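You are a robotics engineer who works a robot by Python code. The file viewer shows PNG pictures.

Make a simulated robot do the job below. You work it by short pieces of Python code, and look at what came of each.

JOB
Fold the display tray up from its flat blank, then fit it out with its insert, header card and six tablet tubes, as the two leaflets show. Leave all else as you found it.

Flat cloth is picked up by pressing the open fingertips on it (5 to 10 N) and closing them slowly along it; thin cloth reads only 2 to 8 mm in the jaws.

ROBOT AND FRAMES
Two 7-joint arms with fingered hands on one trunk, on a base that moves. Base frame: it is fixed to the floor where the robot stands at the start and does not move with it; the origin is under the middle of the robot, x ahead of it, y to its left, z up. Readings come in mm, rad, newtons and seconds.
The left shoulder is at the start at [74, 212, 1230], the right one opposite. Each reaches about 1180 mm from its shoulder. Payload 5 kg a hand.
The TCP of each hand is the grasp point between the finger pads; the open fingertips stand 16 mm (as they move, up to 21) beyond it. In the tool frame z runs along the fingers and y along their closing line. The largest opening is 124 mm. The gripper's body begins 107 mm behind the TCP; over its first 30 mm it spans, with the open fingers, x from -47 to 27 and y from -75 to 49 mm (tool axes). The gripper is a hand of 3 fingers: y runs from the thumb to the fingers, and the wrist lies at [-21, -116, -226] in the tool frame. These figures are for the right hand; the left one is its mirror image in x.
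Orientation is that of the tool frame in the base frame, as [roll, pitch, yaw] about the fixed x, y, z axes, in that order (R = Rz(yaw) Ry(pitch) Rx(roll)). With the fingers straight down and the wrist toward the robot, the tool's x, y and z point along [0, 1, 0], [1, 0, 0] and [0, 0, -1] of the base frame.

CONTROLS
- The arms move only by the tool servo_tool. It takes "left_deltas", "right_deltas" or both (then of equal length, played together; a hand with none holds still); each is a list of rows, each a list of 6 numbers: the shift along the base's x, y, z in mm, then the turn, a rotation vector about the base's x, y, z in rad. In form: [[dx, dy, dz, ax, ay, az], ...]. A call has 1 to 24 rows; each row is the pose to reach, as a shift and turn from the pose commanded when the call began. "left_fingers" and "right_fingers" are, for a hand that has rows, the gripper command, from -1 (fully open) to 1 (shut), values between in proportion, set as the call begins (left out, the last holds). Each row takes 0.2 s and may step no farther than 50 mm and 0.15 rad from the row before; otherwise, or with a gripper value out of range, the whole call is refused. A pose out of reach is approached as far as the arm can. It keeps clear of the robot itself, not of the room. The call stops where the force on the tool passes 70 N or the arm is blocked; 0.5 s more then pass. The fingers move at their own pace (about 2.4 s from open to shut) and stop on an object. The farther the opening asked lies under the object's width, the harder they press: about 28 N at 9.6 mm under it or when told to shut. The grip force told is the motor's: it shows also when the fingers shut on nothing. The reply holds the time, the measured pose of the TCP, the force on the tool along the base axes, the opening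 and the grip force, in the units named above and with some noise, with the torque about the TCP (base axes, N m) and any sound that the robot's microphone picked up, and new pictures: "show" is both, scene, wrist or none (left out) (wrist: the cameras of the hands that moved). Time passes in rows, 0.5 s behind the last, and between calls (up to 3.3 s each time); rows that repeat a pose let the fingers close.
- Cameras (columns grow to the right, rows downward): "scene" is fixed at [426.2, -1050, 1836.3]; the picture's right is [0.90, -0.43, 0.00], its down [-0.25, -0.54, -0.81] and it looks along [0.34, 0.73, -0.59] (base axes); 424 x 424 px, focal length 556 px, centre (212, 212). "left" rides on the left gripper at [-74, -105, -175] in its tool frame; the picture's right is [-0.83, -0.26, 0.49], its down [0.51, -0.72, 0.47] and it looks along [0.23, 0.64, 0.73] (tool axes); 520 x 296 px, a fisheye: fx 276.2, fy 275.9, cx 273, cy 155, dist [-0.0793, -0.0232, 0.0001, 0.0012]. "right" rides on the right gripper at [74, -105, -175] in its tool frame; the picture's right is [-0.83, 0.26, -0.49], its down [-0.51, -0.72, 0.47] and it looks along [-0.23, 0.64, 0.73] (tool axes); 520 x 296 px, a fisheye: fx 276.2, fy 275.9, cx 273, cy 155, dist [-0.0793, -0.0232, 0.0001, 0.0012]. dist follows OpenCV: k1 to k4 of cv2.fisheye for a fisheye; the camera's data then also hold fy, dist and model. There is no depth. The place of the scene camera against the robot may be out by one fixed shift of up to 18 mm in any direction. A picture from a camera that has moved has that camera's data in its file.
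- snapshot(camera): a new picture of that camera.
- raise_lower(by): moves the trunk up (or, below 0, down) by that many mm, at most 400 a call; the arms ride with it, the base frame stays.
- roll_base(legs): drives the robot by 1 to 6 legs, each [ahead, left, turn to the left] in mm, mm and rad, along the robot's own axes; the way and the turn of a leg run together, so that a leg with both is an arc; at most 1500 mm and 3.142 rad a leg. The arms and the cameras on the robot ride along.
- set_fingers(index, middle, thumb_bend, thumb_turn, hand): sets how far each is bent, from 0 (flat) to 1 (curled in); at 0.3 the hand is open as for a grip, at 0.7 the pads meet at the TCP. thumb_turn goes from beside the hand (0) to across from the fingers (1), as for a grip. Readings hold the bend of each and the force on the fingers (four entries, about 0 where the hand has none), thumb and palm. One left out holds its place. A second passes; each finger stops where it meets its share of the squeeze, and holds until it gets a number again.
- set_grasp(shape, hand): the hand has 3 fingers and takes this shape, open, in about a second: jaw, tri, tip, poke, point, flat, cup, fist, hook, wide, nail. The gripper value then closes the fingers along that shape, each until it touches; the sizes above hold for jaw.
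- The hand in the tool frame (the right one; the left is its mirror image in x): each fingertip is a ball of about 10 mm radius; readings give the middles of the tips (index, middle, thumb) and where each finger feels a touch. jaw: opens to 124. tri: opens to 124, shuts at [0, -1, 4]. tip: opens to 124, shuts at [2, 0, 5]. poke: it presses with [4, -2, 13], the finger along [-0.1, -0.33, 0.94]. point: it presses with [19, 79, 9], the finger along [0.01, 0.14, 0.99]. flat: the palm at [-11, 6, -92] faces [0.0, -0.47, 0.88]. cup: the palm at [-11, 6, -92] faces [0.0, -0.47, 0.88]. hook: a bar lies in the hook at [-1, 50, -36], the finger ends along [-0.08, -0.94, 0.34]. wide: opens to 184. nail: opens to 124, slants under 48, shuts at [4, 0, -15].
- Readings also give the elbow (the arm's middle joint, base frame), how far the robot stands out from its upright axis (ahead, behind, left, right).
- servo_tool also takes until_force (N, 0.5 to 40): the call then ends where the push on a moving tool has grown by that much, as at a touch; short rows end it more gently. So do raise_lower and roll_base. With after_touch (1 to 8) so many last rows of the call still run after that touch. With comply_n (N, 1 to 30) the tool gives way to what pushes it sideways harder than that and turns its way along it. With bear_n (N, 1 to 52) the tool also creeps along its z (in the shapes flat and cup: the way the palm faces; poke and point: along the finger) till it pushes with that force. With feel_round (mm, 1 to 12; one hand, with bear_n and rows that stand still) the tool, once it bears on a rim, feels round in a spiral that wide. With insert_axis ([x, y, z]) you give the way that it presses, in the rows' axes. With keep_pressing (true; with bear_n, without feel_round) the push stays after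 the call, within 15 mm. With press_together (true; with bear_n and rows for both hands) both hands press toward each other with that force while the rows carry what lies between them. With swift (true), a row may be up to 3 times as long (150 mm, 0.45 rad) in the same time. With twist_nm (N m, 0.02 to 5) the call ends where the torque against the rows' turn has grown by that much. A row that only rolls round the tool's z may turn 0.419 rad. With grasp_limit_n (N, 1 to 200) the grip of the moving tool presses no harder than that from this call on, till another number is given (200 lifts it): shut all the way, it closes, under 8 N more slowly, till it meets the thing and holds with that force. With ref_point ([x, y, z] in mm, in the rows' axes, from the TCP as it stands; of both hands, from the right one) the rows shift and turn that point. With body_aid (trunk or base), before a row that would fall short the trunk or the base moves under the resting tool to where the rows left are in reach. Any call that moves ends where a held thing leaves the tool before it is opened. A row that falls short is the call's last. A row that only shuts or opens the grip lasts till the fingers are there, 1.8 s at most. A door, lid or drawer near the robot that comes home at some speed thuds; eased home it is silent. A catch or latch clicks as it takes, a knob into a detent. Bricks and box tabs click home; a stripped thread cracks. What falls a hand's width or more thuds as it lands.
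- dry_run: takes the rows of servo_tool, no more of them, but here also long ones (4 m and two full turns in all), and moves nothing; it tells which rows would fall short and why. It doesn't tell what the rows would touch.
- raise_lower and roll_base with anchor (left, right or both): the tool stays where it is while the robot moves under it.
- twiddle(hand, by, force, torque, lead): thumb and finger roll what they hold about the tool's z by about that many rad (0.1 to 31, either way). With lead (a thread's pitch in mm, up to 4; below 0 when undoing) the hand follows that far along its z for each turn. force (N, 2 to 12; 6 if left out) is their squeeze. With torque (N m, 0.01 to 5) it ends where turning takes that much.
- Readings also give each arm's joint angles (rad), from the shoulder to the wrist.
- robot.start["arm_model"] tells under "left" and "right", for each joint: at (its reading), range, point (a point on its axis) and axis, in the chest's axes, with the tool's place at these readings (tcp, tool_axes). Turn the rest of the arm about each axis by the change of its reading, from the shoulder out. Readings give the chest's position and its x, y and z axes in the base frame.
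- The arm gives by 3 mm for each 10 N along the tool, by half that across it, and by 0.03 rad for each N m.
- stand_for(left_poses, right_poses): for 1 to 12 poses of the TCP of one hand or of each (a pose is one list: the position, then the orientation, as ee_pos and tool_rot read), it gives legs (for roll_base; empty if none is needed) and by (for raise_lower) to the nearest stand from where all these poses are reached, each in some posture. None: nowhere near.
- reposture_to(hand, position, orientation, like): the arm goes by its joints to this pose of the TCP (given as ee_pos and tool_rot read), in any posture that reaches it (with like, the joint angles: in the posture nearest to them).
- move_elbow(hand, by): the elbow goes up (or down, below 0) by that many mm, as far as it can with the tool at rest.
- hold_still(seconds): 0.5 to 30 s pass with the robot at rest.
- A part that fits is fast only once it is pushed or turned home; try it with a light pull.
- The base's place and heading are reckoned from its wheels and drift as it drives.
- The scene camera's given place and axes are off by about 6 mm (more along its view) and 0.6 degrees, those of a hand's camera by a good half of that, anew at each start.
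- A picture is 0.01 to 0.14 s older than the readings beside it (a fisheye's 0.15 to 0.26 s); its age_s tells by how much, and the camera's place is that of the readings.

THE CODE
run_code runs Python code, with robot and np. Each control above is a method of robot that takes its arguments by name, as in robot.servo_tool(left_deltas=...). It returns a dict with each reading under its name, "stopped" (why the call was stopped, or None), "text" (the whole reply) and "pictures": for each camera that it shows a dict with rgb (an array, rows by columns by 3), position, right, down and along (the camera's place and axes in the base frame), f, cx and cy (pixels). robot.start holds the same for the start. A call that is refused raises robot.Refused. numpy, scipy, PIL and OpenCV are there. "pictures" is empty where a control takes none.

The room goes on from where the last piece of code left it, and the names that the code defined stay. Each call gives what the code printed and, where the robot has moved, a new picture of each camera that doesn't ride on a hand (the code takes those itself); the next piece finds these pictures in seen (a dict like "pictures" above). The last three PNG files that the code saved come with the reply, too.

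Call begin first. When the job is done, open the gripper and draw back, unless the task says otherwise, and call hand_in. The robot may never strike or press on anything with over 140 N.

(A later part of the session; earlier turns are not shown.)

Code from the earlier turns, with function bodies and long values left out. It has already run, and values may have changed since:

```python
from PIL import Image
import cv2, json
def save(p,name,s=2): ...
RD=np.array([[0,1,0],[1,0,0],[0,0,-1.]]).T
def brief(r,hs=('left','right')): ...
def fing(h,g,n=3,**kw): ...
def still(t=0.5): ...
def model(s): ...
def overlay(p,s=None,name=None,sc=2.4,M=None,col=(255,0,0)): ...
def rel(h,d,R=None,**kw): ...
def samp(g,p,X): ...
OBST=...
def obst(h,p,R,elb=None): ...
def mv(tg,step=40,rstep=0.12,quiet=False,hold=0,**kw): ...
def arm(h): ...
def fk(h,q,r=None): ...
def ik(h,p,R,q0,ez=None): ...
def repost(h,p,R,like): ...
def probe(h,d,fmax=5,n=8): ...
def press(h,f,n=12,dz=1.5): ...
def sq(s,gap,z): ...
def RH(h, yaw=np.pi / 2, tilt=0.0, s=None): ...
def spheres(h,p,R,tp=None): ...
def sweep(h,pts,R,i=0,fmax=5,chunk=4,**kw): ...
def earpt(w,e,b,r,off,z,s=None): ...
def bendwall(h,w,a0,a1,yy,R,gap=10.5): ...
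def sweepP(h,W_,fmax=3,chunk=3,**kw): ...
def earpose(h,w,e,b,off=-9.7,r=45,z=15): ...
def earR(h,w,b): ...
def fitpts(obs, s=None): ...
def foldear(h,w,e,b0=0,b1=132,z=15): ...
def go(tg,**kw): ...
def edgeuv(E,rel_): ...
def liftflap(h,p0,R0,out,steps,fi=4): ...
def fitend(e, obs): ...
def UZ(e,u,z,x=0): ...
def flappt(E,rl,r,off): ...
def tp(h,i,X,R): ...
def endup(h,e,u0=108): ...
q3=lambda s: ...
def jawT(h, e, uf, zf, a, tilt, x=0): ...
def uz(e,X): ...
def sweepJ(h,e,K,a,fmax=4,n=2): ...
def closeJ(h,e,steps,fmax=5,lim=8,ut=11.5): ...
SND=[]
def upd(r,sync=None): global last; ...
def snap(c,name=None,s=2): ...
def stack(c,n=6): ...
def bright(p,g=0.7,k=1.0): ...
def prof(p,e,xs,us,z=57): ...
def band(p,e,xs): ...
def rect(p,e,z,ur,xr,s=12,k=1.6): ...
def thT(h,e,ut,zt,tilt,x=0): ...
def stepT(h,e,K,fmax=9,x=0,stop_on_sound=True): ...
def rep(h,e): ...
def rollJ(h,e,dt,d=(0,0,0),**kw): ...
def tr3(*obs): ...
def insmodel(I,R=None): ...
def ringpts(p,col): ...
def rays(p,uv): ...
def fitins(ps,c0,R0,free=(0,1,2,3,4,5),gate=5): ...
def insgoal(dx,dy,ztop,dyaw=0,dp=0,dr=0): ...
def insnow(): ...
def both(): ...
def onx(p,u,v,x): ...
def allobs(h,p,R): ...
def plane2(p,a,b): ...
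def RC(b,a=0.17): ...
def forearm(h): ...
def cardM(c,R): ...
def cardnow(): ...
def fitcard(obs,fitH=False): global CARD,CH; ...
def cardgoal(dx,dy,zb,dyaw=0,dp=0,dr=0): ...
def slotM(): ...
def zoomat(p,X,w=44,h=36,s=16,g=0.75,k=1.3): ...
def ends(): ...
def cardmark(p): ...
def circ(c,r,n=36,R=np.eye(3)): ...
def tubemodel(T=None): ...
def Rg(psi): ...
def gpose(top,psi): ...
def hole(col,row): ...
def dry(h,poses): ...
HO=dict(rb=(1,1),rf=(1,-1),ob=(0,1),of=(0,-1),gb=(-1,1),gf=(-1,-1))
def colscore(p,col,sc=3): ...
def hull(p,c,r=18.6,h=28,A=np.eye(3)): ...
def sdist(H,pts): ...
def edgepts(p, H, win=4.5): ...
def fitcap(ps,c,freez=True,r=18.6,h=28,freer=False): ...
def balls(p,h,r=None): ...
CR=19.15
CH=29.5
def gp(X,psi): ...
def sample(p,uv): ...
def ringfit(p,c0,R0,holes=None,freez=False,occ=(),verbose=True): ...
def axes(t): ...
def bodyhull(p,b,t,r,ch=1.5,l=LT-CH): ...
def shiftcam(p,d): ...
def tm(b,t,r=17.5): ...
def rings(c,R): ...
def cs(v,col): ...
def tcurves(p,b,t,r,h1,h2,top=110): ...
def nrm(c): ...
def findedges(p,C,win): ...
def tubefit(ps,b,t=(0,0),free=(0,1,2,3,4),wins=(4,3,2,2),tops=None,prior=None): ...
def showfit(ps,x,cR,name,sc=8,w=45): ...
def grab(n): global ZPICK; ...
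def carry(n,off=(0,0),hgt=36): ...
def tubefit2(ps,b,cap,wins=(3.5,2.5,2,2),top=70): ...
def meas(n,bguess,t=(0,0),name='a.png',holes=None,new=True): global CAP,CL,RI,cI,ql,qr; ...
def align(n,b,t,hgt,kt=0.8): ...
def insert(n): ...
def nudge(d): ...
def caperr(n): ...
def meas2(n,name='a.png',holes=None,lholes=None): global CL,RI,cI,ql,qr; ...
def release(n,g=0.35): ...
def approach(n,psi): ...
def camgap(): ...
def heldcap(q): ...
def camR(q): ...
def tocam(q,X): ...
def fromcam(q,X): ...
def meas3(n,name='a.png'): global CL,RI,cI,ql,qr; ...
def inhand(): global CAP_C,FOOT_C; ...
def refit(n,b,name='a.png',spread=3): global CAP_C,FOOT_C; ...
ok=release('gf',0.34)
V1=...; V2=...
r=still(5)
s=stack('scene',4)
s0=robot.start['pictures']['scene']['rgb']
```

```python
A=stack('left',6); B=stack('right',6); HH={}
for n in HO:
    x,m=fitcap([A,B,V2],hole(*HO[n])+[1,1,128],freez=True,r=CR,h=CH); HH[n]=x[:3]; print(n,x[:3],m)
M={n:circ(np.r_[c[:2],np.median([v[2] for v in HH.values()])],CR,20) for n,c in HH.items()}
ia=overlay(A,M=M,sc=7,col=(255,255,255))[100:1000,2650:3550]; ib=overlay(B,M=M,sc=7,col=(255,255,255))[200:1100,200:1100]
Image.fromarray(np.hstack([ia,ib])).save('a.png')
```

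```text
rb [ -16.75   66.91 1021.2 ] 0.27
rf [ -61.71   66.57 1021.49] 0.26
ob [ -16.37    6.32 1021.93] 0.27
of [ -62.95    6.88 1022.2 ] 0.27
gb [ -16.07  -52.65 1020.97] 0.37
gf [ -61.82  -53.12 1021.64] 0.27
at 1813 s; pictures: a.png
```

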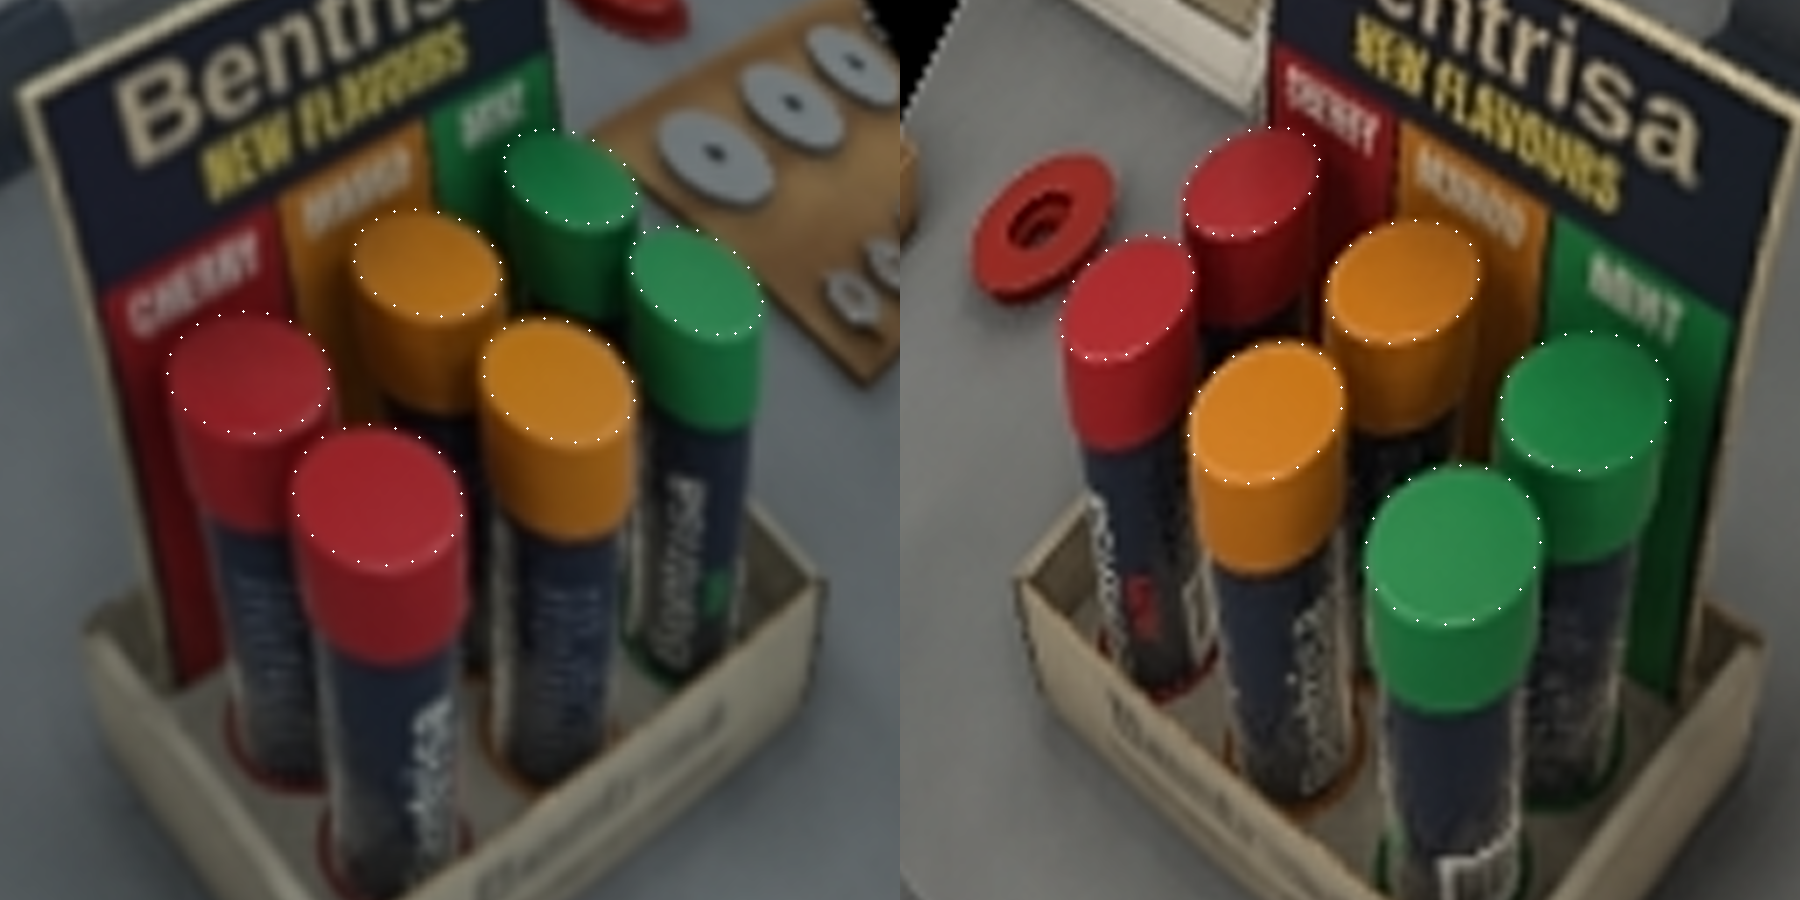

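Request:
hand_in()

```text
Handed in.
```

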